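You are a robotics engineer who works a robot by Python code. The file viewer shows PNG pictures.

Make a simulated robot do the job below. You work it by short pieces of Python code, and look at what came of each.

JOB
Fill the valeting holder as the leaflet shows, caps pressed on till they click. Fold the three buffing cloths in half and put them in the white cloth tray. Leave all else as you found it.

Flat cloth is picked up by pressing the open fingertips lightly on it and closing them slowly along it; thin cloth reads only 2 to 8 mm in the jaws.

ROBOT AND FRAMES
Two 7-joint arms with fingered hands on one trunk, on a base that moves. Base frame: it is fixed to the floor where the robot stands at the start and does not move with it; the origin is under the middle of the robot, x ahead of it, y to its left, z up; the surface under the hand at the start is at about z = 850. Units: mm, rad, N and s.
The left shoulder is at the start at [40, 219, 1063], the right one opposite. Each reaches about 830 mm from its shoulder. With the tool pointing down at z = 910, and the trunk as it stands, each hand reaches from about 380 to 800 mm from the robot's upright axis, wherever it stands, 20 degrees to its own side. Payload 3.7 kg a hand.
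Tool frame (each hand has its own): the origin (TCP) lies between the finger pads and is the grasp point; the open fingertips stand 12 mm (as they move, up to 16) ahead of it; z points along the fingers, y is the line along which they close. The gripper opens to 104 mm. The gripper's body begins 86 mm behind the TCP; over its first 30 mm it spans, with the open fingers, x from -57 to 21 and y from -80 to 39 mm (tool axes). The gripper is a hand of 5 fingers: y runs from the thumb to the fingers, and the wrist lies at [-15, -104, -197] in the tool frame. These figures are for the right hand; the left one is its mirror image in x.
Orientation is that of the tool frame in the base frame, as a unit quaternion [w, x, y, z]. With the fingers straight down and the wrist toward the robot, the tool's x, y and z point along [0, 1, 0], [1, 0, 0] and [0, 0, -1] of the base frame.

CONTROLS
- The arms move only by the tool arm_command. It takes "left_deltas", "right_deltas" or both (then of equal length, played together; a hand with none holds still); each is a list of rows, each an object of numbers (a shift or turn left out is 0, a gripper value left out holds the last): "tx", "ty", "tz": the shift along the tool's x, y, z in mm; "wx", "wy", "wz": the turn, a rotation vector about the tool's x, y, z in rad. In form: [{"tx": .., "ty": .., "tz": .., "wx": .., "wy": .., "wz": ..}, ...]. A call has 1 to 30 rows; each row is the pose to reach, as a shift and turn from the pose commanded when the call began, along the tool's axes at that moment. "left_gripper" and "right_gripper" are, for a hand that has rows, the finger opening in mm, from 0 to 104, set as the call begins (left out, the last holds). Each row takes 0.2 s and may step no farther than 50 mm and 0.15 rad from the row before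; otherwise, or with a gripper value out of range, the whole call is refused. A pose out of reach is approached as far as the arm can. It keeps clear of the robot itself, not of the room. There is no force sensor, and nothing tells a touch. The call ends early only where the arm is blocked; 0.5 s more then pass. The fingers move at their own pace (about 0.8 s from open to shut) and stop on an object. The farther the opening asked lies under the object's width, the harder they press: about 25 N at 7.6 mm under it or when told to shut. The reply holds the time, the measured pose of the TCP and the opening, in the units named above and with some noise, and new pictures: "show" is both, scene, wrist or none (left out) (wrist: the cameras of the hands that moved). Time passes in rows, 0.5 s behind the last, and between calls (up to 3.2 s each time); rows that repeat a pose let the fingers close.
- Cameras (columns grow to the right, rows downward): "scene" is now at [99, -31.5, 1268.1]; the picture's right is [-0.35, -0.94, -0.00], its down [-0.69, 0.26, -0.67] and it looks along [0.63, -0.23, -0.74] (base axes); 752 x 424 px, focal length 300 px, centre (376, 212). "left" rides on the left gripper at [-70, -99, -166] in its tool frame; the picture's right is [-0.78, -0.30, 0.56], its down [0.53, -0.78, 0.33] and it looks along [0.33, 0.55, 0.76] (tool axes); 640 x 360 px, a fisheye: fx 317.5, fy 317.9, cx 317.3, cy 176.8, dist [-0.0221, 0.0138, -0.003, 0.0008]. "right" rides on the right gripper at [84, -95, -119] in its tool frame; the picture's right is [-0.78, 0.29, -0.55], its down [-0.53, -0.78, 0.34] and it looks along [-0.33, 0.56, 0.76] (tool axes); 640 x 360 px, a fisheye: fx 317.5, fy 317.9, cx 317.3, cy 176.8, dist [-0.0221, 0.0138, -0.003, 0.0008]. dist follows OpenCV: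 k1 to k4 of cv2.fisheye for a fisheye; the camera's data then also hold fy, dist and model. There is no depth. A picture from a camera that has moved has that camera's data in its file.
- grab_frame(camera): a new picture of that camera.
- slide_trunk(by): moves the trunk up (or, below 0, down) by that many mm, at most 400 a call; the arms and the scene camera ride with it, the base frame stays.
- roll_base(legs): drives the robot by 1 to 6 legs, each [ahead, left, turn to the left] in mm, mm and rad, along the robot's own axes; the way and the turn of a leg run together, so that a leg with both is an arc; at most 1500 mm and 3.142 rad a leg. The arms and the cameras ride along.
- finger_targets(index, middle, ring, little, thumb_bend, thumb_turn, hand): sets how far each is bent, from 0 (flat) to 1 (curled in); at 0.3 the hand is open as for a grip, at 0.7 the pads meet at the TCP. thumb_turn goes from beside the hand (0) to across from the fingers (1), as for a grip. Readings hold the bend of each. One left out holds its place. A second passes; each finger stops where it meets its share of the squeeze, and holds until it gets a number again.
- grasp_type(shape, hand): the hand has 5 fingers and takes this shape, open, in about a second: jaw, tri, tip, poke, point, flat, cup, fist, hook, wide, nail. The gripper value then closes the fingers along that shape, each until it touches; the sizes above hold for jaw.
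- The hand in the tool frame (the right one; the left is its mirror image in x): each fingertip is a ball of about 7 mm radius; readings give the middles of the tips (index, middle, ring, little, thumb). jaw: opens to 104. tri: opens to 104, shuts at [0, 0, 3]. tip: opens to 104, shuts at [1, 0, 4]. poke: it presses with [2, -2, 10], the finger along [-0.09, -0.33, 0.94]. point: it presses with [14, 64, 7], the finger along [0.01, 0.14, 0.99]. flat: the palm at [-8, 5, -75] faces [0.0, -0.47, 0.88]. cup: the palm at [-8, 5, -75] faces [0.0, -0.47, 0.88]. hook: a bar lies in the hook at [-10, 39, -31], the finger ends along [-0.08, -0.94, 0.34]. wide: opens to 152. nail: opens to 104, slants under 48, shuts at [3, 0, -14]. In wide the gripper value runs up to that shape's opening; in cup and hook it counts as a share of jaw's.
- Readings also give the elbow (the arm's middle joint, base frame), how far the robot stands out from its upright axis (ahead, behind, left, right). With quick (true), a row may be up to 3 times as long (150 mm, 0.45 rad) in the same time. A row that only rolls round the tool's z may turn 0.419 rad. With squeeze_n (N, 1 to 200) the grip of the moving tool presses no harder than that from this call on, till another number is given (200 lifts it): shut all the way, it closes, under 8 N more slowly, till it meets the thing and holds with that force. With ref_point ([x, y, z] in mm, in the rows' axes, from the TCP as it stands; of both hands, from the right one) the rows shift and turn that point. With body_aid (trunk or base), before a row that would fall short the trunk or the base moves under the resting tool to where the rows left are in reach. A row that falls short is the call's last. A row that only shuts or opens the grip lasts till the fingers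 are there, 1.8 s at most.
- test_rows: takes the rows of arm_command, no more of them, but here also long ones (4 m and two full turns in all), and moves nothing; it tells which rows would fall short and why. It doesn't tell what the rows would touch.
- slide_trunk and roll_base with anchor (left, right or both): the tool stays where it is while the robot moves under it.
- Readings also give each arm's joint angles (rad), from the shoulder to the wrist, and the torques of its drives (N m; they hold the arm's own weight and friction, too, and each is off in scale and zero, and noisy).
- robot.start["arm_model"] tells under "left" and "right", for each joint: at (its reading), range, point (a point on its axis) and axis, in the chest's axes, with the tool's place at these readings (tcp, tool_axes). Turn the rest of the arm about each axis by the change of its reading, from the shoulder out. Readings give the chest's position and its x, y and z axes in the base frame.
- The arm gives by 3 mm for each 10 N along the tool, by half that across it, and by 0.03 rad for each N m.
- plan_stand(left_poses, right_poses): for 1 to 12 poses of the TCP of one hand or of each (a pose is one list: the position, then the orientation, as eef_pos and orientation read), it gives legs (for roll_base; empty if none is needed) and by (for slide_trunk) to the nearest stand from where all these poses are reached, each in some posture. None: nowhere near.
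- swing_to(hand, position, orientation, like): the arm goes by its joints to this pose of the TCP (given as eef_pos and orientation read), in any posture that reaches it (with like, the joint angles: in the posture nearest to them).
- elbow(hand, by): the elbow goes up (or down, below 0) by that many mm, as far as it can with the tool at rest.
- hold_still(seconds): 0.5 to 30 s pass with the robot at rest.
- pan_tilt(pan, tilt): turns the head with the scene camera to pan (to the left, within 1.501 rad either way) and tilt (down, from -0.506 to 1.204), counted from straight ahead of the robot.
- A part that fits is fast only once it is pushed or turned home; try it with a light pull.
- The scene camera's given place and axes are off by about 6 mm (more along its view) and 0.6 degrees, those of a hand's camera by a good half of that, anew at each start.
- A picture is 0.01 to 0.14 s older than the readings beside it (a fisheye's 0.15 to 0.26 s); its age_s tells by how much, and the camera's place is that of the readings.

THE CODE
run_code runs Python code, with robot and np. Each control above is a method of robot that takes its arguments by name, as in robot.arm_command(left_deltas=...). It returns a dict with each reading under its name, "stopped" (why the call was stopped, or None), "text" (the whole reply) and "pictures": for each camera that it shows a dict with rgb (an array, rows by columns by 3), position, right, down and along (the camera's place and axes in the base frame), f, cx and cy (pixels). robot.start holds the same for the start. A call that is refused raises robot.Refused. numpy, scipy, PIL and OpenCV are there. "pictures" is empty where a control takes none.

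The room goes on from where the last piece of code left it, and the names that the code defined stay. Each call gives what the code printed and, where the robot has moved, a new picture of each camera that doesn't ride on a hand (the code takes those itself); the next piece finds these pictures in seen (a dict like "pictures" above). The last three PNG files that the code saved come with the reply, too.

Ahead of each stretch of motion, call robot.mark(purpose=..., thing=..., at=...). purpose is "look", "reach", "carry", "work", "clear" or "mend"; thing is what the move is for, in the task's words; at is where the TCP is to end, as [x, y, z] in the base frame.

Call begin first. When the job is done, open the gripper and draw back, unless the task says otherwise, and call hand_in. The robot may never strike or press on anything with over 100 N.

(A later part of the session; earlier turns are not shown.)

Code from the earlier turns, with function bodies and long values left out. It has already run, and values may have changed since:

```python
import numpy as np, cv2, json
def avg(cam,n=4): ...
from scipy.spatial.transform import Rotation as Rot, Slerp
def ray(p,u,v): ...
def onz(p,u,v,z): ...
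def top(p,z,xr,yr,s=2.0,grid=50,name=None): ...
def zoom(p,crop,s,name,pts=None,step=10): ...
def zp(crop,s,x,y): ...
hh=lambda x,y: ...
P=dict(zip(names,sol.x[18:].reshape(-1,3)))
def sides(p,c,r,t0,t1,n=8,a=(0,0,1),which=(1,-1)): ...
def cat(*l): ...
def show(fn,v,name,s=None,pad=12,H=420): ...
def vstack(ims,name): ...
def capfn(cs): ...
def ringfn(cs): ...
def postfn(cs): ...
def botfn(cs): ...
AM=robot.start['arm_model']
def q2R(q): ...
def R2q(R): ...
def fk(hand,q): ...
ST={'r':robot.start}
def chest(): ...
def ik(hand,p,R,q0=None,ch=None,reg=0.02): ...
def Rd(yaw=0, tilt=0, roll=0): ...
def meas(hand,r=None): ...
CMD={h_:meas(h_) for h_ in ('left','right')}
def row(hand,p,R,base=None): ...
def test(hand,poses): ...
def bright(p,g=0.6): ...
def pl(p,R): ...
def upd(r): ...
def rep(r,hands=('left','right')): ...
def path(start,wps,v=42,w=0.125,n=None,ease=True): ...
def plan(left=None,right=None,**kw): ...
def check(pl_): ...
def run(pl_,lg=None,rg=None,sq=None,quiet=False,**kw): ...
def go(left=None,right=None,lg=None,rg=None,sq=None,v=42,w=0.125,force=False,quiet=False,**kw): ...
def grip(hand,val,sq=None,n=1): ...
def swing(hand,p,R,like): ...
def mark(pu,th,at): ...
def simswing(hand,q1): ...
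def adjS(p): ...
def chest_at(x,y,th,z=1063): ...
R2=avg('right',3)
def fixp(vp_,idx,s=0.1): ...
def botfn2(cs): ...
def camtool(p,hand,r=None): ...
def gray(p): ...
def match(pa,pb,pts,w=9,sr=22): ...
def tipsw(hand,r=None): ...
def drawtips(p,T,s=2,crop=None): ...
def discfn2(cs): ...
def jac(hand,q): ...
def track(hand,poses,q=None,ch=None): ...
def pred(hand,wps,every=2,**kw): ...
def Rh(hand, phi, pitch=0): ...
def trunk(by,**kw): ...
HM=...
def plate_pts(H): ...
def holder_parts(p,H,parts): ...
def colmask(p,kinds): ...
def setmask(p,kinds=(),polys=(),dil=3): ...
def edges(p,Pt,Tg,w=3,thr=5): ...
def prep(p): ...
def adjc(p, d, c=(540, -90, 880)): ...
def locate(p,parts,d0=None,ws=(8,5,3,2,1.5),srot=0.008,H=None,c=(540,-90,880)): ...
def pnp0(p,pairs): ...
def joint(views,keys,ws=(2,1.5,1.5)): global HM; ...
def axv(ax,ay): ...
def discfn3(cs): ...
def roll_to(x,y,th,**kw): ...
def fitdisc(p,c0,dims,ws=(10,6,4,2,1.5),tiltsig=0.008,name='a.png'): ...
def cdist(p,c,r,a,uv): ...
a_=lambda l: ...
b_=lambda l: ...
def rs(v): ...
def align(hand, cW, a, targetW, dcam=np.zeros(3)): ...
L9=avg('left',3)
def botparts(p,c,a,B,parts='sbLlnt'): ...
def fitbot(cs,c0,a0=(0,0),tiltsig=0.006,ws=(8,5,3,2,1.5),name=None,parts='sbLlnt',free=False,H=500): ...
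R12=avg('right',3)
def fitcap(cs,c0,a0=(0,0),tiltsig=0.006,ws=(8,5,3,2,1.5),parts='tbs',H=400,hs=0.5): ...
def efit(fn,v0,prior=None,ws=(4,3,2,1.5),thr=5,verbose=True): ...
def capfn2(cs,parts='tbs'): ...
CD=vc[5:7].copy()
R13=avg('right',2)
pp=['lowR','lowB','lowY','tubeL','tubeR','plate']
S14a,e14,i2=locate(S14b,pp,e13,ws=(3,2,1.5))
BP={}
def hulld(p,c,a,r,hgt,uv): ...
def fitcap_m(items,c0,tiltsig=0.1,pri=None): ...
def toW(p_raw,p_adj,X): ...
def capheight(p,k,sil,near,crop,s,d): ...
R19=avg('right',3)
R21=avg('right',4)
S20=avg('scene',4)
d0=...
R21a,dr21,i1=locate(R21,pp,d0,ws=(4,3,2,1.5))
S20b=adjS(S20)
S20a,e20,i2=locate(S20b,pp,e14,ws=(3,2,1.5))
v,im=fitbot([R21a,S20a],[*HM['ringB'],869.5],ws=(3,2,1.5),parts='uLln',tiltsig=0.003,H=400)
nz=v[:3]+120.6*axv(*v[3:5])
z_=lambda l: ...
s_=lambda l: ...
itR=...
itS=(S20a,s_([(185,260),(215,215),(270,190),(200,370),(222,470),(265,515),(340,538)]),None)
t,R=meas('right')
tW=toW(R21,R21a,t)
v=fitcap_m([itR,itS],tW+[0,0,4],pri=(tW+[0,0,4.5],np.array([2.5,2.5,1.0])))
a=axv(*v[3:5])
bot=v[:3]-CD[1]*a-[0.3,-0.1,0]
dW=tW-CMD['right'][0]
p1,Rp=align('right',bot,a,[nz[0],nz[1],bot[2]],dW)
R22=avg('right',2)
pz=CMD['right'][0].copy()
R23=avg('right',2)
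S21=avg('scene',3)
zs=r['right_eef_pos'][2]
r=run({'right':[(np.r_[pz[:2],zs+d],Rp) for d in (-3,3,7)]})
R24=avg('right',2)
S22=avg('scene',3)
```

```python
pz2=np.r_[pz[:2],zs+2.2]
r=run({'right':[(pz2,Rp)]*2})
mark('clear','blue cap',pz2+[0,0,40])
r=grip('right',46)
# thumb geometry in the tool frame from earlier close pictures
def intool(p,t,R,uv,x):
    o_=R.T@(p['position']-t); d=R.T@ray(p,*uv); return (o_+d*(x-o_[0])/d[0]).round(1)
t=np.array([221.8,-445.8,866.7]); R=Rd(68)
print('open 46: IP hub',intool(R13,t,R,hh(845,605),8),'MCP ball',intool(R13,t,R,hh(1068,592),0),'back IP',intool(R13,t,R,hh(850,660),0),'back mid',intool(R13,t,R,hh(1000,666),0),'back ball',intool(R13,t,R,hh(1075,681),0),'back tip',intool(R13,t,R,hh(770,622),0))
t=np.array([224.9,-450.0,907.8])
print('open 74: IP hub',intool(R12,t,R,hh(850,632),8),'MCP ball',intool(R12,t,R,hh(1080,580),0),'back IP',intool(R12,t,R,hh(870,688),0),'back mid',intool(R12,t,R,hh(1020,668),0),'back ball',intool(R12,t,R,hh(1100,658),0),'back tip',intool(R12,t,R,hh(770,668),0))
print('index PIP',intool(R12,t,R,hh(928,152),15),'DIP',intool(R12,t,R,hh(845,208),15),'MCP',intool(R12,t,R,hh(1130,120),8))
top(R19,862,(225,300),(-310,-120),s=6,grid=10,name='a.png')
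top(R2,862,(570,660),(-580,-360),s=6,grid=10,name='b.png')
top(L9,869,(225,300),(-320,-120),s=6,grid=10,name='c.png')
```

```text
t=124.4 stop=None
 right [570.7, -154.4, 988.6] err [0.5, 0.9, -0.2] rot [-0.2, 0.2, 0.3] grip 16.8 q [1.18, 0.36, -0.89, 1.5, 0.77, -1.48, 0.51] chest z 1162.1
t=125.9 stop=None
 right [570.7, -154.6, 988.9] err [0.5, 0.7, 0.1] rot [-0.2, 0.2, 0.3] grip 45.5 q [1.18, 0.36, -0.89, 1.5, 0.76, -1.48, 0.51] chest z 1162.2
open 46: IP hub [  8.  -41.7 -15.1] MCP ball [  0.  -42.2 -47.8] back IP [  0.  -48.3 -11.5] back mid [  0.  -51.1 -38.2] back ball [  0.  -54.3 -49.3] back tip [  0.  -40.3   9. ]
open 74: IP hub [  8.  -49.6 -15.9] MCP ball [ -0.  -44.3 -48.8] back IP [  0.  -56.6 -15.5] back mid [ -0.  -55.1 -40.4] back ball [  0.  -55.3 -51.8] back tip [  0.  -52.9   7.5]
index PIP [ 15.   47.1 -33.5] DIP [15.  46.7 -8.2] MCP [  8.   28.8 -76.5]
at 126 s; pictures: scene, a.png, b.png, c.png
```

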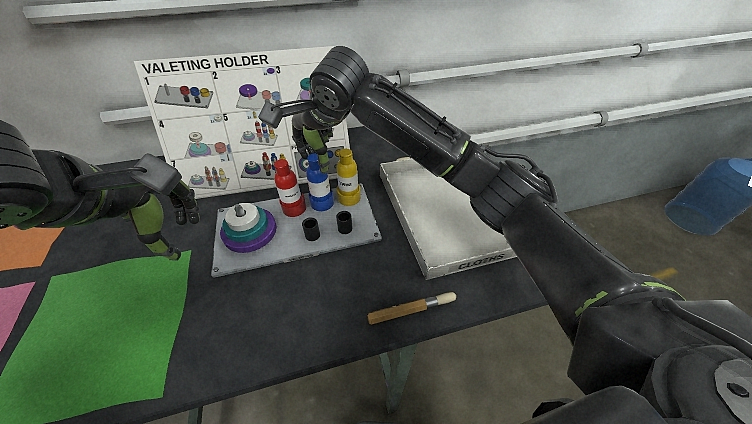

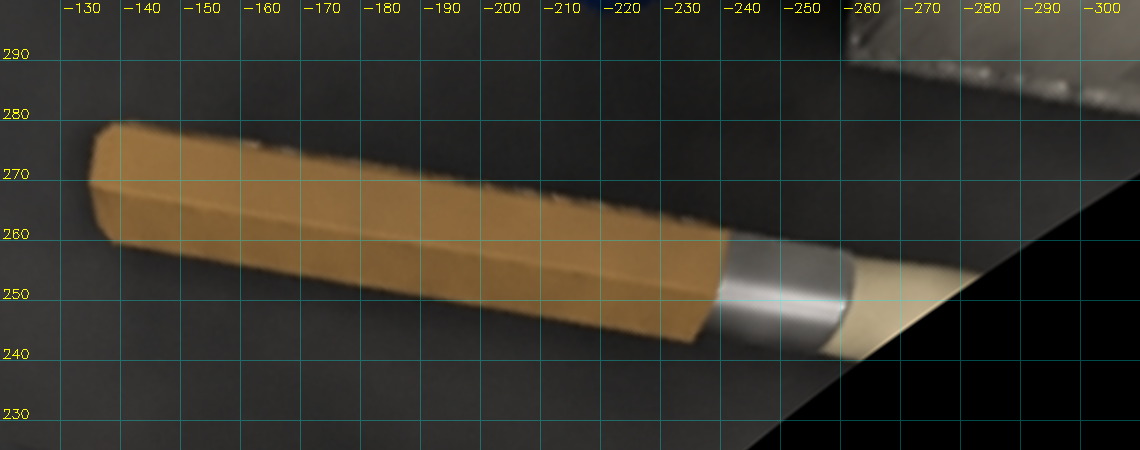

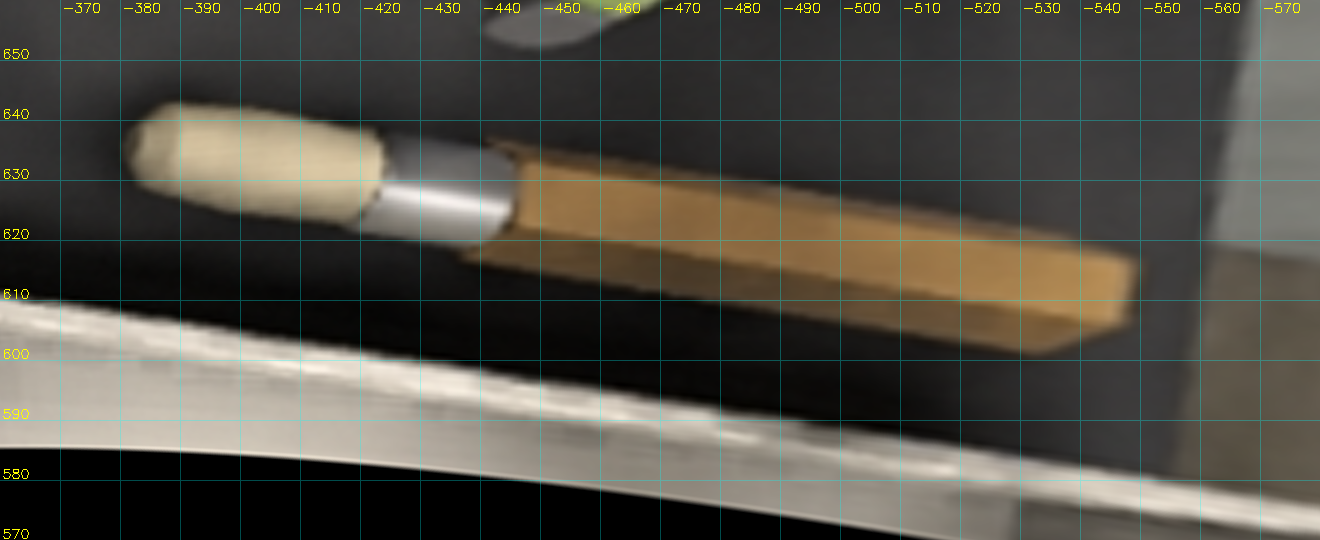

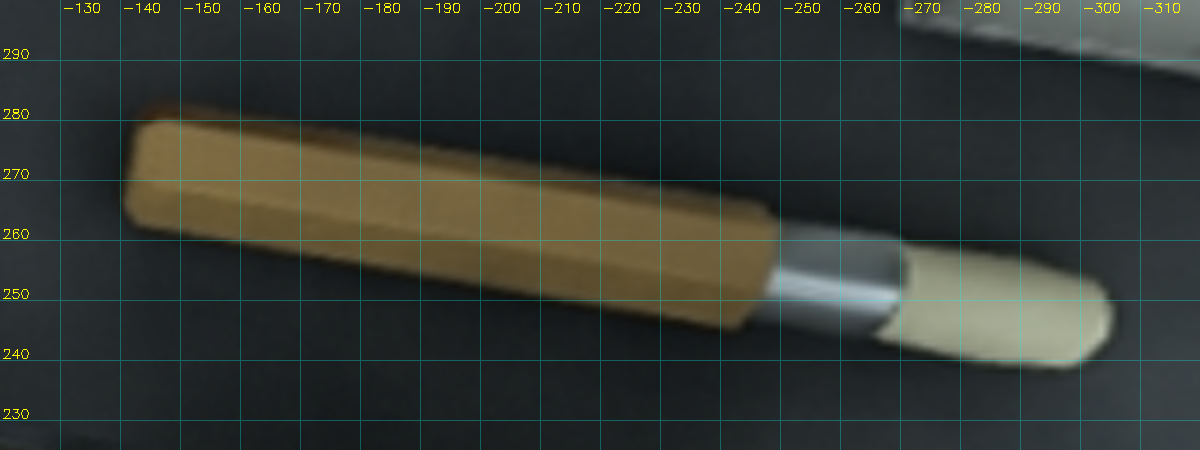

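```python
print('tray back wall top', [onz(R2,*hh(*q),885).round(1) for q in [(408,611),(600,648),(800,680),(929,687)]])
def Rhp(hand,phi,pitch=0):
    R=Rh(hand,phi); return R@Rot.from_euler('y',-pitch if hand=='right' else pitch,degrees=True).as_matrix()
print(Rhp('left',-60,10)[:,2],Rhp('right',40,10)[:,2])
def rel_after(st,hand):
    # the hand's pose after riding along to stand st
    x0,y0,t0=ST['r']['robot x, y, heading']; Q=Rot.from_euler('z',st[2]-t0).as_matrix(); p,R=CMD[hand]
    return Q@(p-[x0,y0,0])+[st[0],st[1],st[3]-1163],Q@R
def simulate(hand,st,wps,every=4,start=None):
    ps=path(start or rel_after(st,hand),wps); o=track(hand,ps,ch=chest_at(*st)); rg=np.array(AM[hand]['range'])
    for i in list(range(0,len(o)-1,every))+[len(o)-1]:
        m=np.minimum(o[i][0]-rg[:,0],rg[:,1]-o[i][0]); print('  ',ps[i][0].round(),'q',o[i][0].round(2),'elbow',o[i][1].round(),'wrist',o[i][2].round(),'e %.1f m %.2f(j%d)'%(o[i][3],m.min(),m.argmin()+1))
b1=np.array([259.5,-223,872])
for st in [(-23.5,-14.3,-0.103,1163),(-110,-130,-0.17,1163),(-110,-130,-0.17,1223)]:
    print(st)
    simulate('left',st,[(b1+[30,30,90],Rd(-10)),(b1,Rd(-10,0,-8)),(b1+[0,0,60],Rd(-10,0,-8)),((400,-150,1010),Rd(-70,0,-45)@np.eye(3)),((487,-112,1000),Rhp('left',-50,8)),((487,-112,955),Rhp('left',-50,8))])
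```

```text
tray back wall top [array([ 614.4, -327.3,  885. ]), array([ 608.1, -380.8,  885. ]), array([ 593.6, -461.4,  885. ]), array([ 578.8, -550.5,  885. ])]
[ 0.49 -0.85 -0.17] [ 0.75  0.63 -0.17]
(-23.5, -14.3, -0.103, 1163)
   [ 417.   42. 1039.] q [ 1.71  0.75 -1.45  2.19  1.16 -1.48  1.25] elbow [ 300.  378. 1198.] wrist [ 322.   88. 1237.] e 0.0 m 0.32(j4)
   [ 344. -109. 1013.] q [ 1.7   0.17 -1.52  2.08  1.09 -1.7   1.73] elbow [ 353.  204. 1207.] wrist [ 246.  -69. 1210.] e 0.0 m 0.31(j6)
   [ 285. -198.  955.] q [ 1.61 -0.2  -1.64  1.88  0.99 -1.75  1.98] elbow [ 335.   90. 1175.] wrist [ 186. -162. 1152.] e 0.0 m 0.21(j2)
   [ 260. -223.  932.] q [ 1.54 -0.24 -1.68  1.9   0.89 -1.69  2.11] elbow [ 330.   77. 1152.] wrist [ 164. -163. 1125.] e 0.0 m 0.16(j2)
   [ 295. -204.  979.] q [ 1.53  0.14 -1.53  2.    1.01 -1.23  1.62] elbow [ 356.  194. 1151.] wrist [ 264.  -84. 1165.] e 0.0 m 0.52(j4)
   [ 363. -168. 1004.] q [ 1.43  0.37 -1.39  1.7   1.65 -0.93  0.66] elbow [ 347.  266. 1123.] wrist [ 410.  -18. 1163.] e 0.0 m 0.77(j2)
   [ 407. -147. 1010.] q [ 1.28  0.35 -1.22  1.38  2.03 -1.07  0.08] elbow [ 340.  261. 1084.] wrist [ 498.   18. 1131.] e 0.0 m 0.75(j2)
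   [ 436. -134. 1010.] q [ 1.2   0.56 -1.26  1.67  1.81 -0.62  0.46] elbow [ 314.  327. 1067.] wrist [ 454.   71. 1098.] e 0.0 m 0.85(j4)
   [ 460. -123. 1008.] q [ 1.01  0.64 -1.19  1.89  0.8  -0.43  1.5 ] elbow [ 283.  352. 1028.] wrist [ 396.   83. 1064.] e 0.0 m 0.62(j4)
   [ 478. -116. 1006.] q [ 0.55  0.41 -0.82  2.03  0.08 -0.76  1.88] elbow [216. 295. 917.] wrist [ 337.   55. 1035.] e 0.0 m 0.48(j4)
   [ 487. -112. 1001.] q [ 0.28  0.05 -0.72  2.02 -0.55 -0.94  2.09] elbow [141. 194. 863.] wrist [ 289.   -8. 1016.] e 0.0 m 0.45(j2)
   [ 487. -112.  955.] q [ 0.17 -0.01 -0.72  1.9  -0.81 -0.85  2.28] elbow [104. 177. 853.] wrist [280. -28. 968.] e 0.0 m 0.39(j2)
(-110, -130, -0.17, 1163)
   [ 338. -101. 1032.] q [ 1.69  0.75 -1.46  2.19  1.14 -1.48  1.27] elbow [ 240.  240. 1195.] wrist [ 245.  -52. 1229.] e 0.0 m 0.32(j4)
   [ 275. -209.  924.] q [ 1.5   0.31 -1.67  2.14  0.82 -1.64  1.85] elbow [ 282.  108. 1140.] wrist [ 177. -166. 1120.] e 0.0 m 0.37(j4)
   [ 263. -221.  948.] q [ 1.5   0.41 -1.59  2.2   0.86 -1.48  1.79] elbow [ 278.  136. 1141.] wrist [ 184. -142. 1141.] e 0.0 m 0.31(j4)
   [ 321. -190.  991.] q [ 1.49  0.71 -1.45  1.94  1.47 -0.96  0.88] elbow [ 247.  229. 1144.] wrist [ 320.  -54. 1169.] e 0.0 m 0.58(j4)
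   [ 391. -154. 1009.] q [ 1.37  0.58 -1.26  1.25  2.16 -1.28 -0.15] elbow [ 260.  191. 1114.] wrist [ 478.   -2. 1149.] e 0.0 m 0.70(j5)
   [ 425. -139. 1010.] q [ 1.24  0.7  -1.17  1.3   2.25 -1.05 -0.11] elbow [ 238.  229. 1088.] wrist [ 473.   55. 1111.] e 0.0 m 0.62(j5)
   [ 454. -126. 1009.] q [ 1.11  0.9  -1.19  1.59  2.17 -0.49  0.18] elbow [ 196.  282. 1075.] wrist [ 412.   84. 1073.] e 0.0 m 0.69(j5)
   [ 475. -117. 1006.] q [ 1.66  0.92 -2.11  1.85  2.36  0.43  0.49] elbow [ 209.  286. 1171.] wrist [ 346.   63. 1039.] e 0.0 m 0.46(j3)
   [ 486. -112. 1002.] q [ 1.6   0.77 -2.13  1.99  2.79  1.1   0.37] elbow [ 238.  247. 1160.] wrist [ 291.   -3. 1016.] e 0.0 m 0.07(j5)
   [ 487. -112.  955.] q [ 1.45  0.67 -2.11  1.91  2.77  1.28  0.44] elbow [ 249.  220. 1122.] wrist [280. -28. 968.] e 0.0 m 0.09(j5)
(-110, -130, -0.17, 1223)
   [ 341.  -95. 1085.] q [ 1.68  0.78 -1.47  2.19  1.12 -1.46  1.25] elbow [ 236.  247. 1250.] wrist [ 248.  -44. 1283.] e 0.0 m 0.32(j4)
   [ 293. -189.  971.] q [ 1.47  0.37 -1.68  2.13  0.78 -1.62  1.76] elbow [ 279.  125. 1191.] wrist [ 193. -154. 1168.] e 0.0 m 0.38(j6)
   [ 260. -223.  920.] q [ 1.32  0.31 -1.75  2.12  0.58 -1.56  1.92] elbow [ 273.  107. 1145.] wrist [ 164. -163. 1113.] e 0.0 m 0.39(j4)
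   [ 292. -206.  977.] q [ 1.43  0.63 -1.63  2.09  0.97 -1.    1.38] elbow [ 257.  204. 1185.] wrist [ 257.  -88. 1164.] e 0.0 m 0.43(j4)
   [ 363. -169. 1004.] q [ 1.39  0.7  -1.5   1.58  1.97 -0.89  0.13] elbow [ 246.  225. 1179.] wrist [ 409.  -19. 1164.] e 0.0 m 0.89(j5)
   [ 409. -146. 1010.] q [ 1.28  0.57 -1.33  1.1   2.31 -1.21 -0.37] elbow [ 256.  188. 1147.] wrist [ 496.   21. 1130.] e 0.0 m 0.55(j5)
   [ 438. -133. 1010.] q [ 1.12  0.78 -1.26  1.36  2.36 -0.76 -0.21] elbow [ 216.  251. 1124.] wrist [ 449.   74. 1095.] e 0.0 m 0.50(j5)
   [ 463. -122. 1008.] q [ 0.99  0.91 -1.28  1.61  2.36 -0.2  -0.02] elbow [ 183.  286. 1112.] wrist [ 387.   82. 1060.] e 0.0 m 0.50(j5)
   [ 480. -115. 1005.] q [ 1.03  0.92 -1.51  1.8   2.51  0.48  0.06] elbow [ 184.  287. 1117.] wrist [ 327.   46. 1031.] e 0.0 m 0.36(j5)
   [ 487. -112. 1000.] q [ 0.92  0.75 -1.46  1.88  2.61  1.09  0.06] elbow [ 194.  247. 1075.] wrist [ 280.  -27. 1013.] e 0.0 m 0.25(j5)
   [ 487. -112.  955.] q [ 0.85  0.7  -1.49  1.76  2.49  1.06  0.16] elbow [ 187.  236. 1055.] wrist [280. -28. 968.] e 0.0 m 0.37(j5)
at 126 s; pictures: none, as the robot has not moved
```

```python
st0=(*ST['r']['robot x, y, heading'],1163)
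Rb=Rd(-9.5); bd=-Rb[:,0]   # toward the bristles
end1=np.array([272.3,-142.0,0]); b1=end1+82*bd; b1[2]=873; print(b1)
wl=[((330,-110,1000),Rd(-14)),(b1+[8,12,75],Rb),(b1+[0,0,35],Rb),(b1,Rb)]
wr=[(pz2+[0,0,36],Rp),((545,-270,1045),Rd(3)),((540,-440,1020),Rd(-10))]
o=pred('left',wl,every=3); qg=o[-1][0]
print(check(plan(left=wl,right=wr)))
def iks(hand,p,R,ch=None,n=40,seed=0):
    rng=np.random.default_rng(seed); rg=np.array(AM[hand]['range']); out=[]
    for _ in range(n):
        q0=rng.uniform(rg[:,0]+.2,rg[:,1]-.2); q0[0]=rng.uniform(0,1.8); q0[1]=rng.uniform(0,1.4); q0[2]=rng.uniform(-2,0)
        q,e,el=ik(hand,p,R,q0,ch=ch,reg=0.01)
        if e<0.5: out.append((q,el,np.minimum(q-rg[:,0],rg[:,1]-q).min()))
    return sorted(out,key=lambda t:-t[1][2])
for q,el,m in iks('left',(487,-112,955),Rh('left',-68))[::2]: print(q,el.round(),round(m,2))
```

```text
[ 258.77 -222.88  873.  ]
   [ 418.   47. 1038.] q [ 1.71  0.78 -1.44  2.22  1.17 -1.48  1.24] elbow [ 299.  383. 1196.] wrist [ 323.   93. 1235.] e 0.0
   [ 357.  -63. 1014.] q [ 1.7   0.35 -1.5   2.2   1.09 -1.66  1.66] elbow [ 352.  257. 1202.] wrist [ 260.  -22. 1212.] e 0.0
   [ 291. -173.  977.] q [ 1.65 -0.11 -1.58  1.99  1.04 -1.78  1.95] elbow [ 348.  111. 1187.] wrist [ 192. -137. 1174.] e 0.0
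   [ 259. -223.  890.] q [ 1.51 -0.33 -1.78  1.8   0.91 -1.72  2.08] elbow [ 322.   47. 1140.] wrist [ 158. -191. 1088.] e 0.0
   [ 259. -223.  873.] q [ 1.48 -0.33 -1.83  1.78  0.88 -1.7   2.1 ] elbow [ 320.   46. 1131.] wrist [ 158. -191. 1070.] e 0.0
every row is in reach
left fingertips at the last pose, as now bent (base frame): [[287.0, -236.0, 869.0], [290.0, -219.0, 870.0], [256.0, -197.0, 929.0], [257.0, -186.0, 935.0], [229.0, -217.0, 870.0]]
right fingertips at the last pose, as now bent (base frame): [[572.0, -435.0, 1017.0], [569.0, -453.0, 1017.0], [530.0, -463.0, 1077.0], [526.0, -473.0, 1082.0], [510.0, -434.0, 1017.0]]
[ 1.36  0.43 -2.11  1.89 -0.62 -1.24 -2.6 ] [ 340.  283. 1089.] 0.4
[ 1.32  0.45 -2.06  1.89 -0.64 -1.22 -2.64] [ 336.  289. 1080.] 0.36
[ 1.12  0.52 -1.82  1.89 -0.7  -1.09 -2.81] [ 311.  310. 1034.] 0.19
[ 0.93  0.54 -1.59  1.89 -0.73 -0.98 -2.97] [283. 319. 993.] 0.03
[ 0.93  0.54 -1.59  1.89 -0.73 -0.98 -2.97] [283. 319. 993.] 0.03
[ 0.81  0.53 -1.44  1.89  2.4   0.9   0.07] [263. 319. 968.] 0.46
[ 0.57  0.47 -1.15  1.89 -0.73 -0.74  2.97] [219. 308. 922.] 0.03
[ 0.54  0.46 -1.11  1.89  2.41  0.72 -0.21] [212. 305. 915.] 0.45
[ 0.46  0.42 -1.01  1.89  2.44  0.66 -0.32] [194. 296. 900.] 0.42
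[ 0.45  0.41 -1.    1.89  2.44  0.65 -0.33] [192. 294. 899.] 0.42
[ 0.44  0.41 -0.99  1.89  2.45  0.64 -0.35] [189. 293. 897.] 0.42
[ 0.34  0.33 -0.85  1.89 -0.63 -0.56  2.61] [163. 275. 878.] 0.39
[-0.05 -0.37 -0.17  1.89  0.55 -0.5   0.69] [ 36.  79. 867.] 0.03
[ 0.21  0.21 -0.68  1.89 -0.47 -0.47  2.3 ] [129. 243. 860.] 0.61
[ 0.16  0.14 -0.6   1.89 -0.35 -0.43  2.1 ] [112. 224. 853.] 0.54
[-0.   -0.19 -0.31  1.89 -2.83  0.42 -2.04] [ 54. 129. 852.] 0.03
[-0.   -0.19 -0.31  1.89 -2.83  0.42 -2.04] [ 54. 129. 852.] 0.03
[ 0.13  0.1  -0.56  1.89 -0.28 -0.41  1.98] [103. 213. 850.] 0.5
[ 0.12  0.08 -0.54  1.89 -0.24 -0.41  1.93] [ 99. 207. 850.] 0.49
[ 0.08  0.01 -0.48  1.89 -0.1  -0.39  1.71] [ 86. 188. 847.] 0.42
at 126 s; pictures: scene
```

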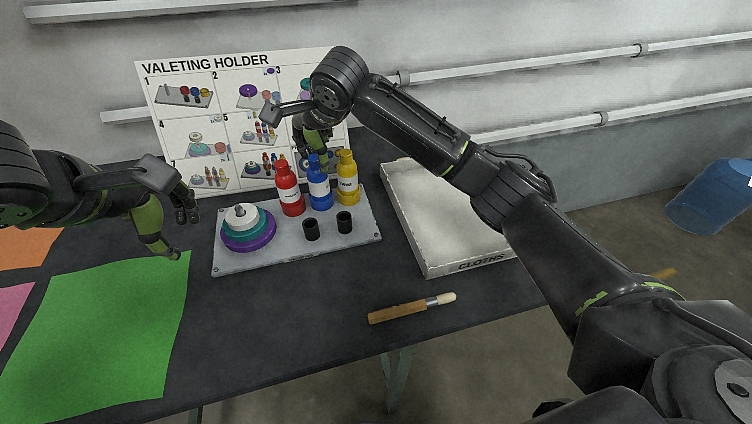

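```python
mark('reach','brush',b1)
r=go(left=wl[:-1],right=wr,lg=40)
L22=avg('left',3); vstack([drawtips(L22,tipsw('left'))],'b.png')
def brushparts(p,e,a,roll=None,parts='hfe'):
    # e: centre of the handle's end, a: axis toward the bristles
    l=[]
    if 'h' in parts: l.append(sides(p,e,9.4,6,98,n=20,a=a))
    if 'f' in parts: l.append(sides(p,e,8.0,107,122,n=5,a=a))
    return cat(*l)
top(L22,870,(225,300),(-320,-120),s=6,grid=10,name='a.png')
```

```text
t=129.4 stop=None
 left [259.6, -222.9, 908.2] err [0.8, -0.0, 0.2] rot [0.1, -0.1, -0.1] grip 39.3 q [1.44, -0.3, -1.69, 1.83, 0.85, -1.83, 2.0]
 right [540.9, -438.5, 1020.6] err [0.9, 1.5, 0.6] rot [0.2, 0.1, 0.3] grip 45.5 q [1.13, 0.83, -0.65, 1.46, 0.9, -1.49, 0.39] chest z 1162.0
at 129 s; pictures: scene, b.png, a.png
```

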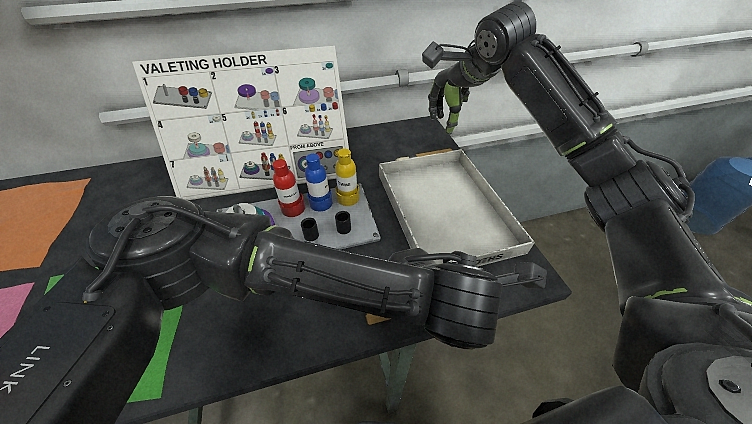

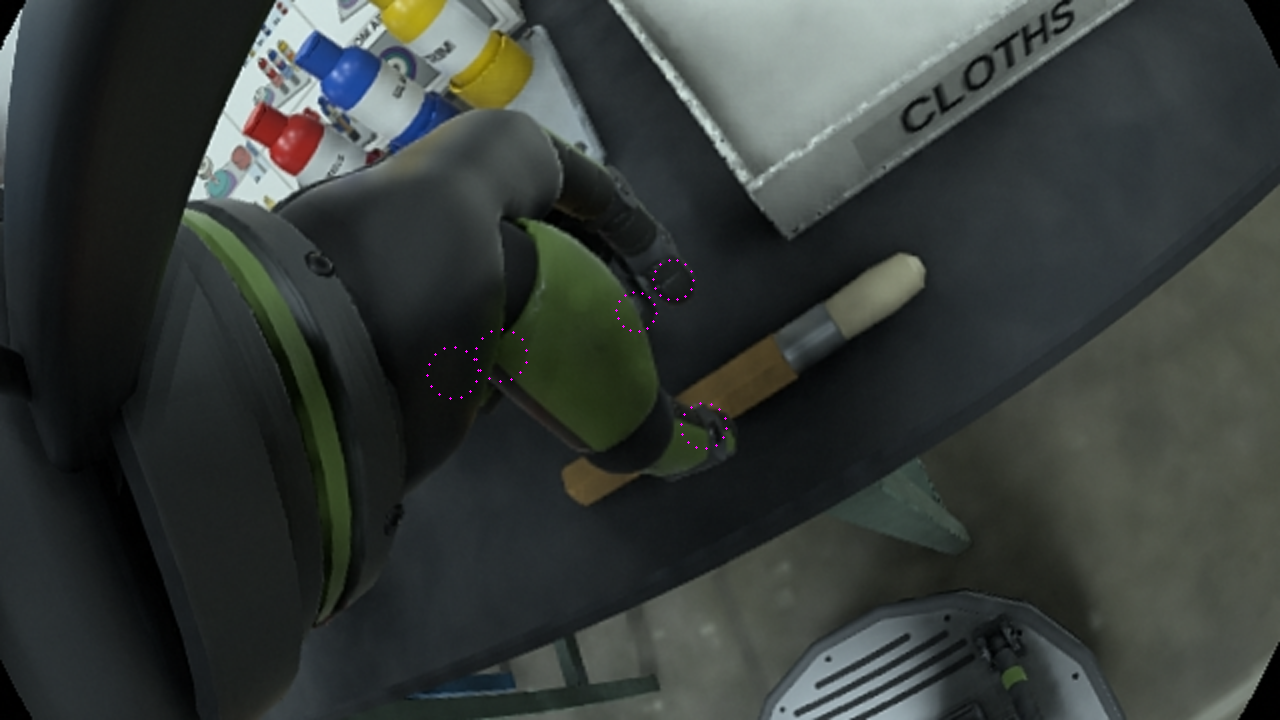

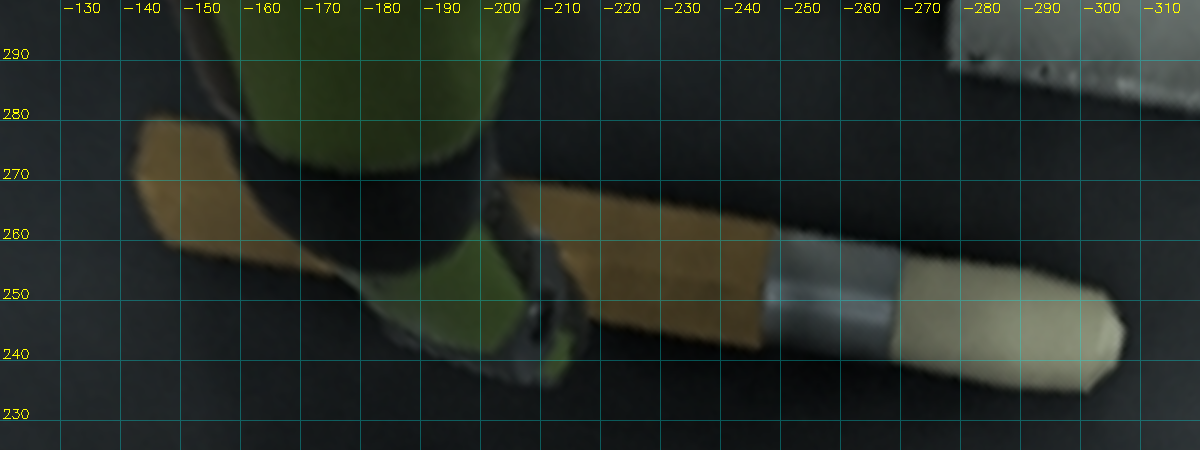

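```python
b1=np.array([257.3,-225,873.3])
r=go(left=[(b1,Rb)],v=13)
r=grip('left',4,sq=22); print(r['left_fingertips'])
L23=avg('left',2); vstack([drawtips(L23,tipsw('left'),3,(240,80,520,300))],'b.png')
q0=np.array(r['left_joint angles']); print(q0)
```

```text
t=130.6 stop=None
 left [258.6, -224.8, 873.2] err [1.3, 0.2, -0.1] rot [0.3, -0.2, 0.0] grip 39.3 q [1.28, -0.29, -1.71, 1.79, 0.69, -1.86, 1.94] chest z 1162.9
t=132.3 stop=None
 left [258.0, -224.7, 874.3] err [0.7, 0.3, 1.0] rot [0.1, -0.1, 0.0] grip 6.0 q [1.28, -0.29, -1.71, 1.8, 0.69, -1.86, 1.95] chest z 1162.9
[[-9.3, 10.1, 5.6], [9.4, 11.1, 4.4], [25.0, -7.3, -58.0], [36.5, -8.7, -64.1], [-0.3, -14.7, 2.8]]
[ 1.28 -0.29 -1.71  1.8   0.69 -1.86  1.95]
at 132 s; pictures: scene, b.png
```

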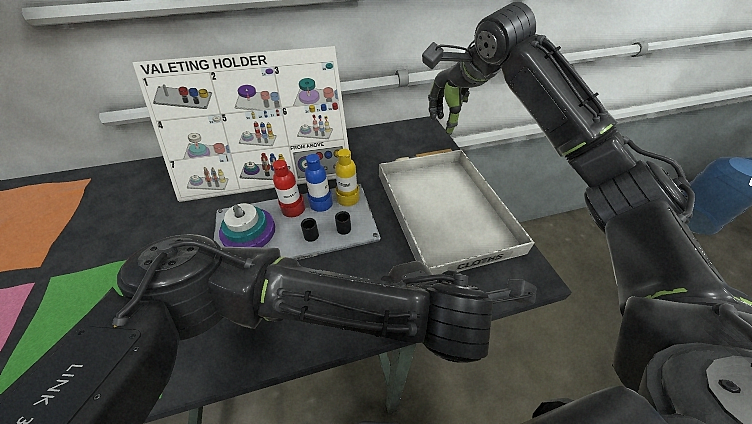

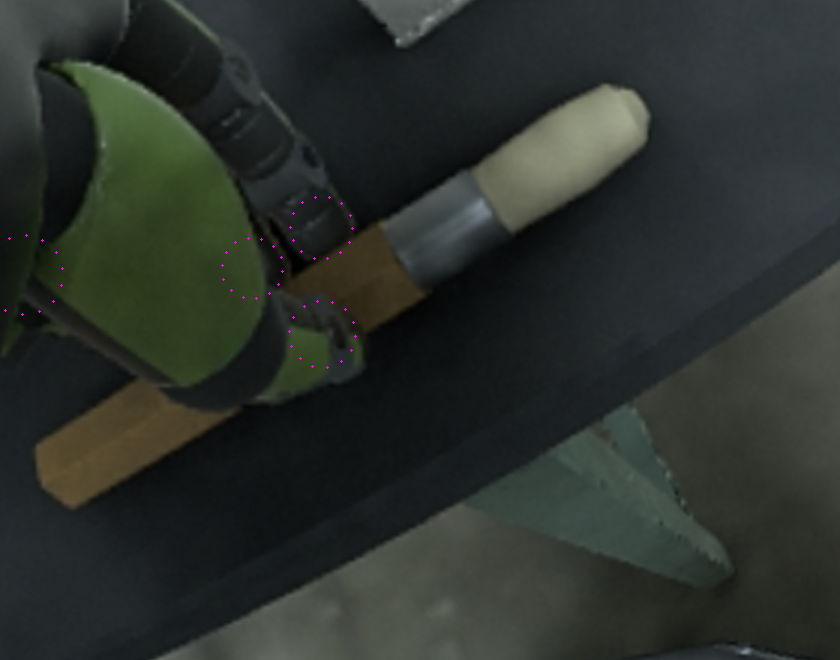

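```python
mark('carry','brush',(487,-112,957))
r=go(left=[(b1+[0,0,25],Rb),(b1+[22,30,95],Rd(-12))],lg=0,v=30); print(r['left_fingertips'])
L24=avg('left',2); vstack([drawtips(L24,tipsw('left'),3,(240,80,520,300))],'b.png')
q0=np.array(r['left_joint angles']); c,C=chest()
Rt=Rh('left',-66); pt=np.array([487,-112,1015])
for qs in ([1.3,0.45,-2.0,1.9,2.5,1.2,0.5],[1.1,0.5,-1.7,1.9,2.45,1.05,0.3]):
    q1,e,el=ik('left',pt,Rt,qs,reg=0.05); print(q1,e,el)
    for t in np.linspace(0,1,9):
        p,R,pts=fk('left',q0+(q1-q0)*t); p=c+C@p; R=C@R
        print('  ',p.round(),'bristle',(p-81*R[:,0]).round(),'end',(p+83*R[:,0]).round(),'elbow',(c+C@pts[3]).round(),'wrist',(c+C@pts[5]).round())
```

```text
t=133.8 stop=None
 left [279.5, -194.6, 968.8] err [0.2, 0.4, 0.5] rot [-0.2, -0.1, -0.0] grip 0.0 q [1.59, -0.17, -1.57, 1.95, 0.98, -1.83, 1.94] chest z 1163.4
[[-2.4, 5.7, 3.9], [9.0, -0.3, 1.8], [25.0, -7.3, -58.4], [36.6, -8.1, -65.1], [0.3, -3.2, 2.2]]
[ 1.4   0.49 -1.97  2.02  2.66  1.25  0.37] 0.0006830576401613805 [ 337.28  297.42 1107.99]
   [ 279. -193.  970.] bristle [ 262. -272.  970.] end [ 296. -112.  970.] elbow [ 342.   89. 1169.] wrist [ 179. -156. 1167.]
   [ 220. -199.  932.] bristle [ 184. -271.  943.] end [ 257. -126.  921.] elbow [ 349.  114. 1160.] wrist [ 205. -141. 1148.]
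   [ 163. -208.  931.] bristle [ 122. -269.  965.] end [ 205. -146.  897.] elbow [ 355.  140. 1152.] wrist [ 229. -124. 1128.]
   [ 130. -225.  962.] bristle [  98. -273. 1019.] end [ 162. -176.  903.] elbow [ 358.  166. 1144.] wrist [ 251. -105. 1107.]
   [ 139. -247. 1009.] bristle [ 124. -277. 1083.] end [ 153. -216.  934.] elbow [ 358.  193. 1136.] wrist [ 269.  -83. 1086.]
   [ 195. -262. 1052.] bristle [ 195. -273. 1132.] end [ 194. -251.  969.] elbow [ 357.  219. 1128.] wrist [ 285.  -58. 1064.]
   [ 288. -254. 1070.] bristle [ 294. -249. 1151.] end [ 282. -258.  988.] elbow [ 353.  246. 1121.] wrist [ 297.  -32. 1042.]
   [ 396. -205. 1057.] bristle [ 399. -196. 1137.] end [ 394. -215.  974.] elbow [ 346.  272. 1114.] wrist [ 306.   -4. 1021.]
   [ 487. -112. 1015.] bristle [ 487. -112. 1096.] end [ 487. -112.  932.] elbow [ 337.  297. 1108.] wrist [ 311.   26. 1000.]
[ 1.17  0.55 -1.7   2.02  2.61  1.14  0.16] 0.0007699618689465857 [ 313.2   314.87 1050.47]
   [ 279. -193.  970.] bristle [ 262. -272.  970.] end [ 296. -112.  970.] elbow [ 342.   89. 1169.] wrist [ 179. -156. 1167.]
   [ 218. -202.  937.] bristle [ 182. -273.  950.] end [ 256. -129.  924.] elbow [ 350.  116. 1152.] wrist [ 207. -141. 1152.]
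   [ 161. -214.  943.] bristle [ 119. -272.  981.] end [ 204. -155.  905.] elbow [ 354.  144. 1135.] wrist [ 233. -123. 1134.]
   [ 130. -232.  982.] bristle [  97. -273. 1044.] end [ 163. -190.  919.] elbow [ 356.  173. 1118.] wrist [ 255. -103. 1115.]
   [ 141. -251. 1035.] bristle [ 125. -272. 1112.] end [ 158. -230.  957.] elbow [ 353.  202. 1101.] wrist [ 274.  -81. 1093.]
   [ 200. -261. 1081.] bristle [ 197. -262. 1162.] end [ 203. -261.  998.] elbow [ 348.  231. 1086.] wrist [ 289.  -57. 1070.]
   [ 294. -249. 1097.] bristle [ 294. -236. 1177.] end [ 294. -262. 1016.] elbow [ 339.  259. 1072.] wrist [ 301.  -31. 1047.]
   [ 400. -200. 1074.] bristle [ 398. -187. 1154.] end [ 403. -214.  993.] elbow [ 328.  287. 1060.] wrist [ 308.   -3. 1023.]
   [ 487. -112. 1015.] bristle [ 487. -112. 1096.] end [ 487. -112.  932.] elbow [ 313.  315. 1050.] wrist [ 311.   26. 1000.]
at 134 s; pictures: scene, b.png
```

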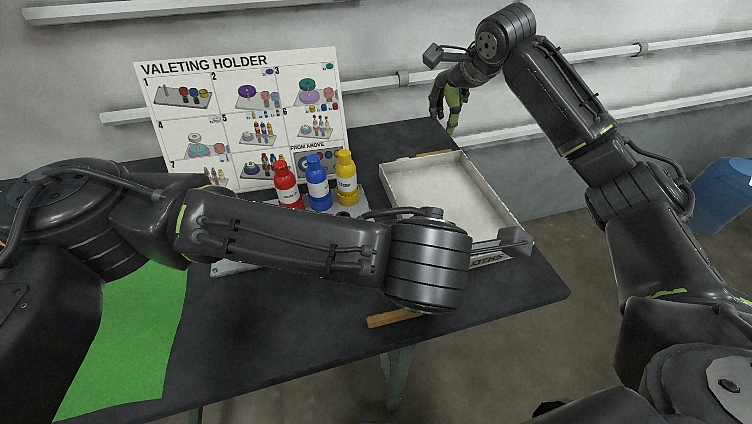

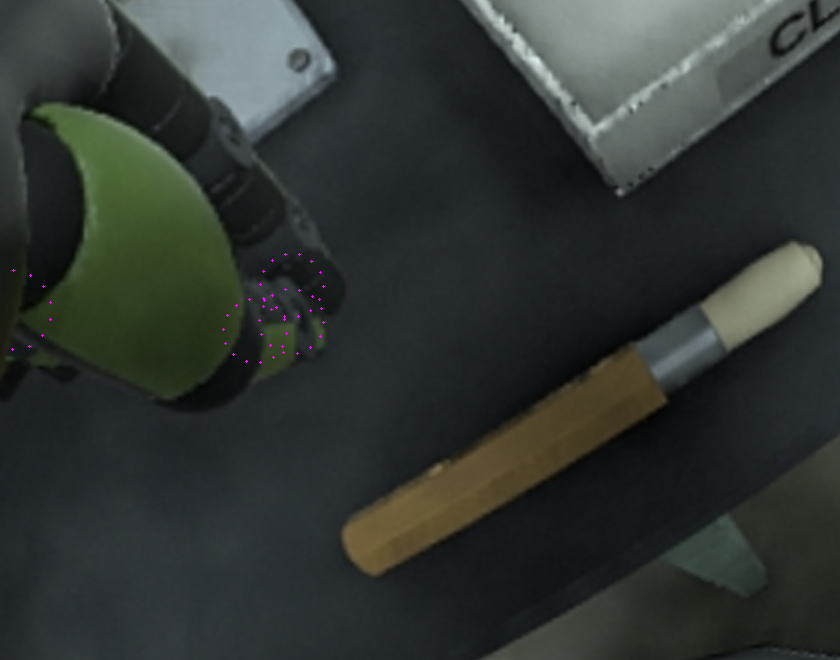

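```python
top(L24,870,(215,300),(-320,-120),s=6,grid=10,name='a.png')
S23=avg('scene',3); zoom(S23,(350,290,450,340),10,'b.png')
```

```text
at 134 s; pictures: a.png, b.png
```

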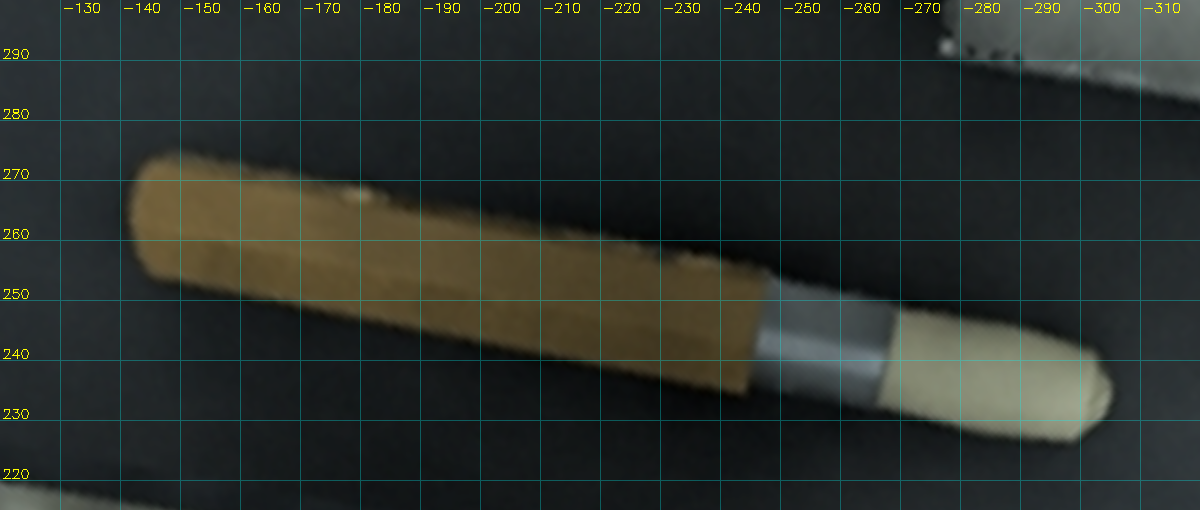

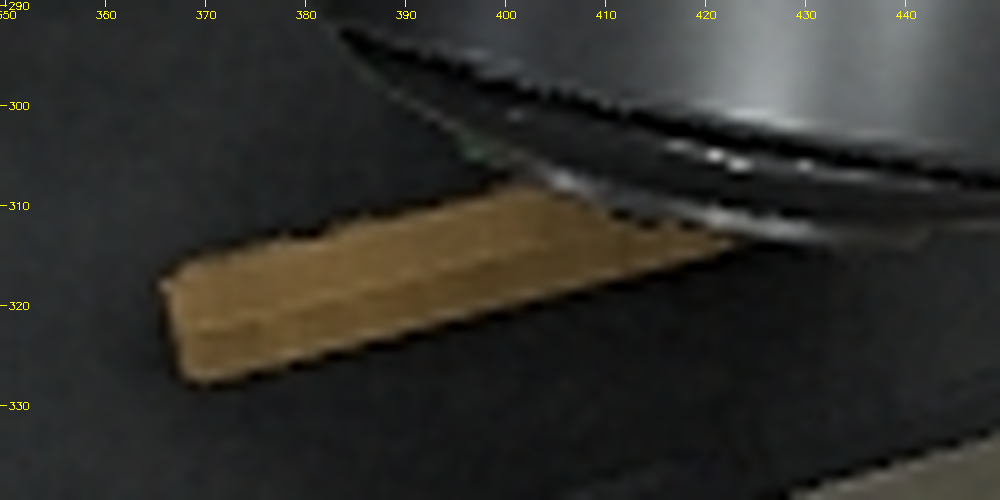

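```python
Rb=Rd(-10.8); b1=np.array([250,-223.5,867])
mark('mend','brush',b1)
r=go(left=[(b1+[6,8,55],Rb),(b1+[0,0,22],Rb),(b1,Rb)],lg=38,v=22); print(r['left_fingertips'])
L25=avg('left',2); vstack([drawtips(L25,tipsw('left'),3,(240,80,520,300))],'b.png')
```

```text
t=135.7 stop=None
 left [250.8, -222.6, 866.2] err [0.8, 0.9, -0.8] rot [0.3, -0.0, -0.2] grip 36.9 q [1.24, -0.28, -1.72, 1.81, 0.65, -1.86, 1.92] chest z 1163.9
[[-8.3, 25.6, 4.6], [7.5, 25.2, 4.3], [25.4, -6.7, -56.0], [36.5, -8.1, -61.8], [0.5, -26.5, 3.5]]
at 136 s; pictures: scene, b.png
```

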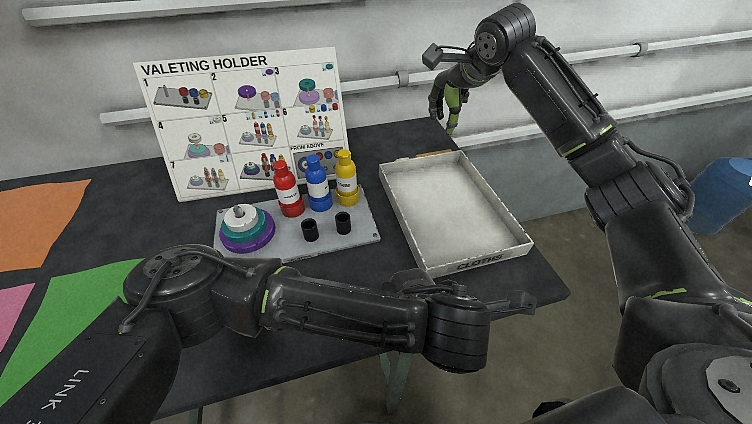

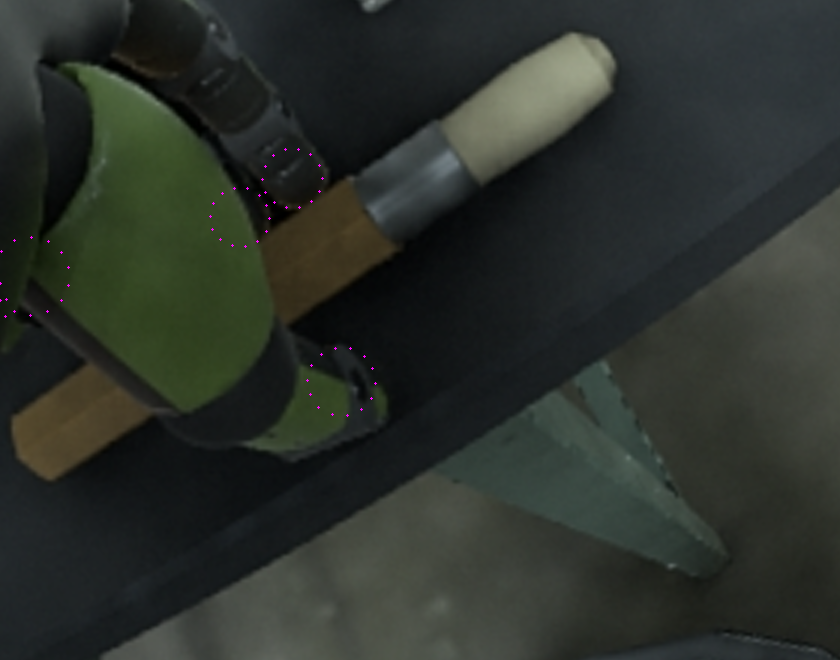

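```python
b1=b1+[1.5,-0.3,-5.5]
r=run({'left':[(b1+[0,0,2.5],Rb),(b1,Rb)]}); print(r['left_fingertips'])
L25=avg('left',2); vstack([drawtips(L25,tipsw('left'),3,(240,80,520,300))],'b.png')
```

```text
t=136.5 stop=None
 left [251.8, -223.6, 864.6] err [0.3, 0.2, 3.1] rot [0.1, -0.1, -0.2] grip 37.3 q [1.18, -0.27, -1.69, 1.8, 0.59, -1.88, 1.87] chest z 1163.3
[[-8.0, 25.2, 3.9], [8.3, 25.1, 3.9], [25.4, -6.7, -56.0], [36.5, -8.1, -61.8], [0.5, -26.5, 3.5]]
at 136 s; pictures: scene, b.png
```

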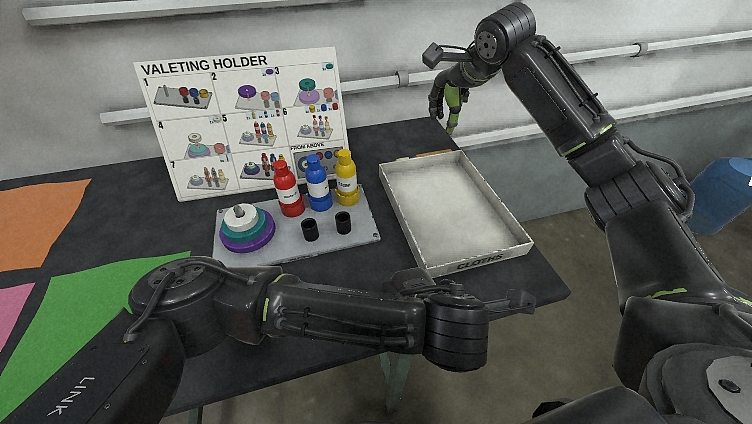

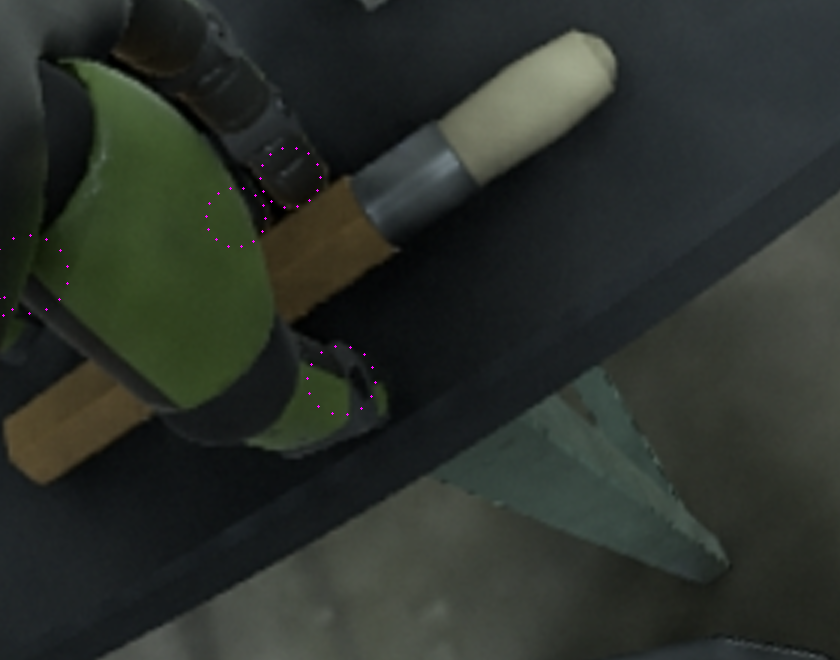

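```python
b1[2]=864.3
r=run({'left':[(b1,Rb)]*5},lg=0,sq=18); print(r['left_fingertips'])
L26=avg('left',2); T26=tipsw('left')
assert r['left_grip_width']>9
mark('carry','brush',(487,-112,950))
r=go(left=[(b1+[0,0,25],Rb),(b1+[22,30,95],Rd(-12))],v=22); print(r['left_fingertips'])
L27=avg('left',2); vstack([np.hstack([drawtips(L26,T26,2.6,(230,80,520,300)),drawtips(L27,tipsw('left'),2.6,(230,80,520,300))])],'b.png')
```

```text
t=138.0 stop=None
 left [255.4, -223.8, 865.7] err [3.9, 0.0, 1.4] rot [-0.3, -0.5, 0.2] grip 10.3 q [1.18, -0.27, -1.69, 1.8, 0.58, -1.89, 1.88] chest z 1163.3
[[-10.6, 11.3, 5.9], [8.5, 12.1, 3.7], [25.4, -6.7, -56.0], [36.5, -8.1, -61.8], [-0.8, -19.2, 3.3]]
t=139.6 stop=None
 left [274.2, -193.1, 956.3] err [0.7, 0.7, -3.0] rot [-0.3, -0.1, -0.0] grip 7.8 q [1.48, -0.18, -1.55, 1.96, 0.89, -1.89, 1.91] chest z 1163.3
[[-10.2, 9.7, 5.3], [9.0, 11.6, 4.4], [24.8, -4.3, -65.0], [36.6, -5.9, -69.9], [0.2, -18.7, 2.7]]
at 140 s; pictures: scene, b.png
```

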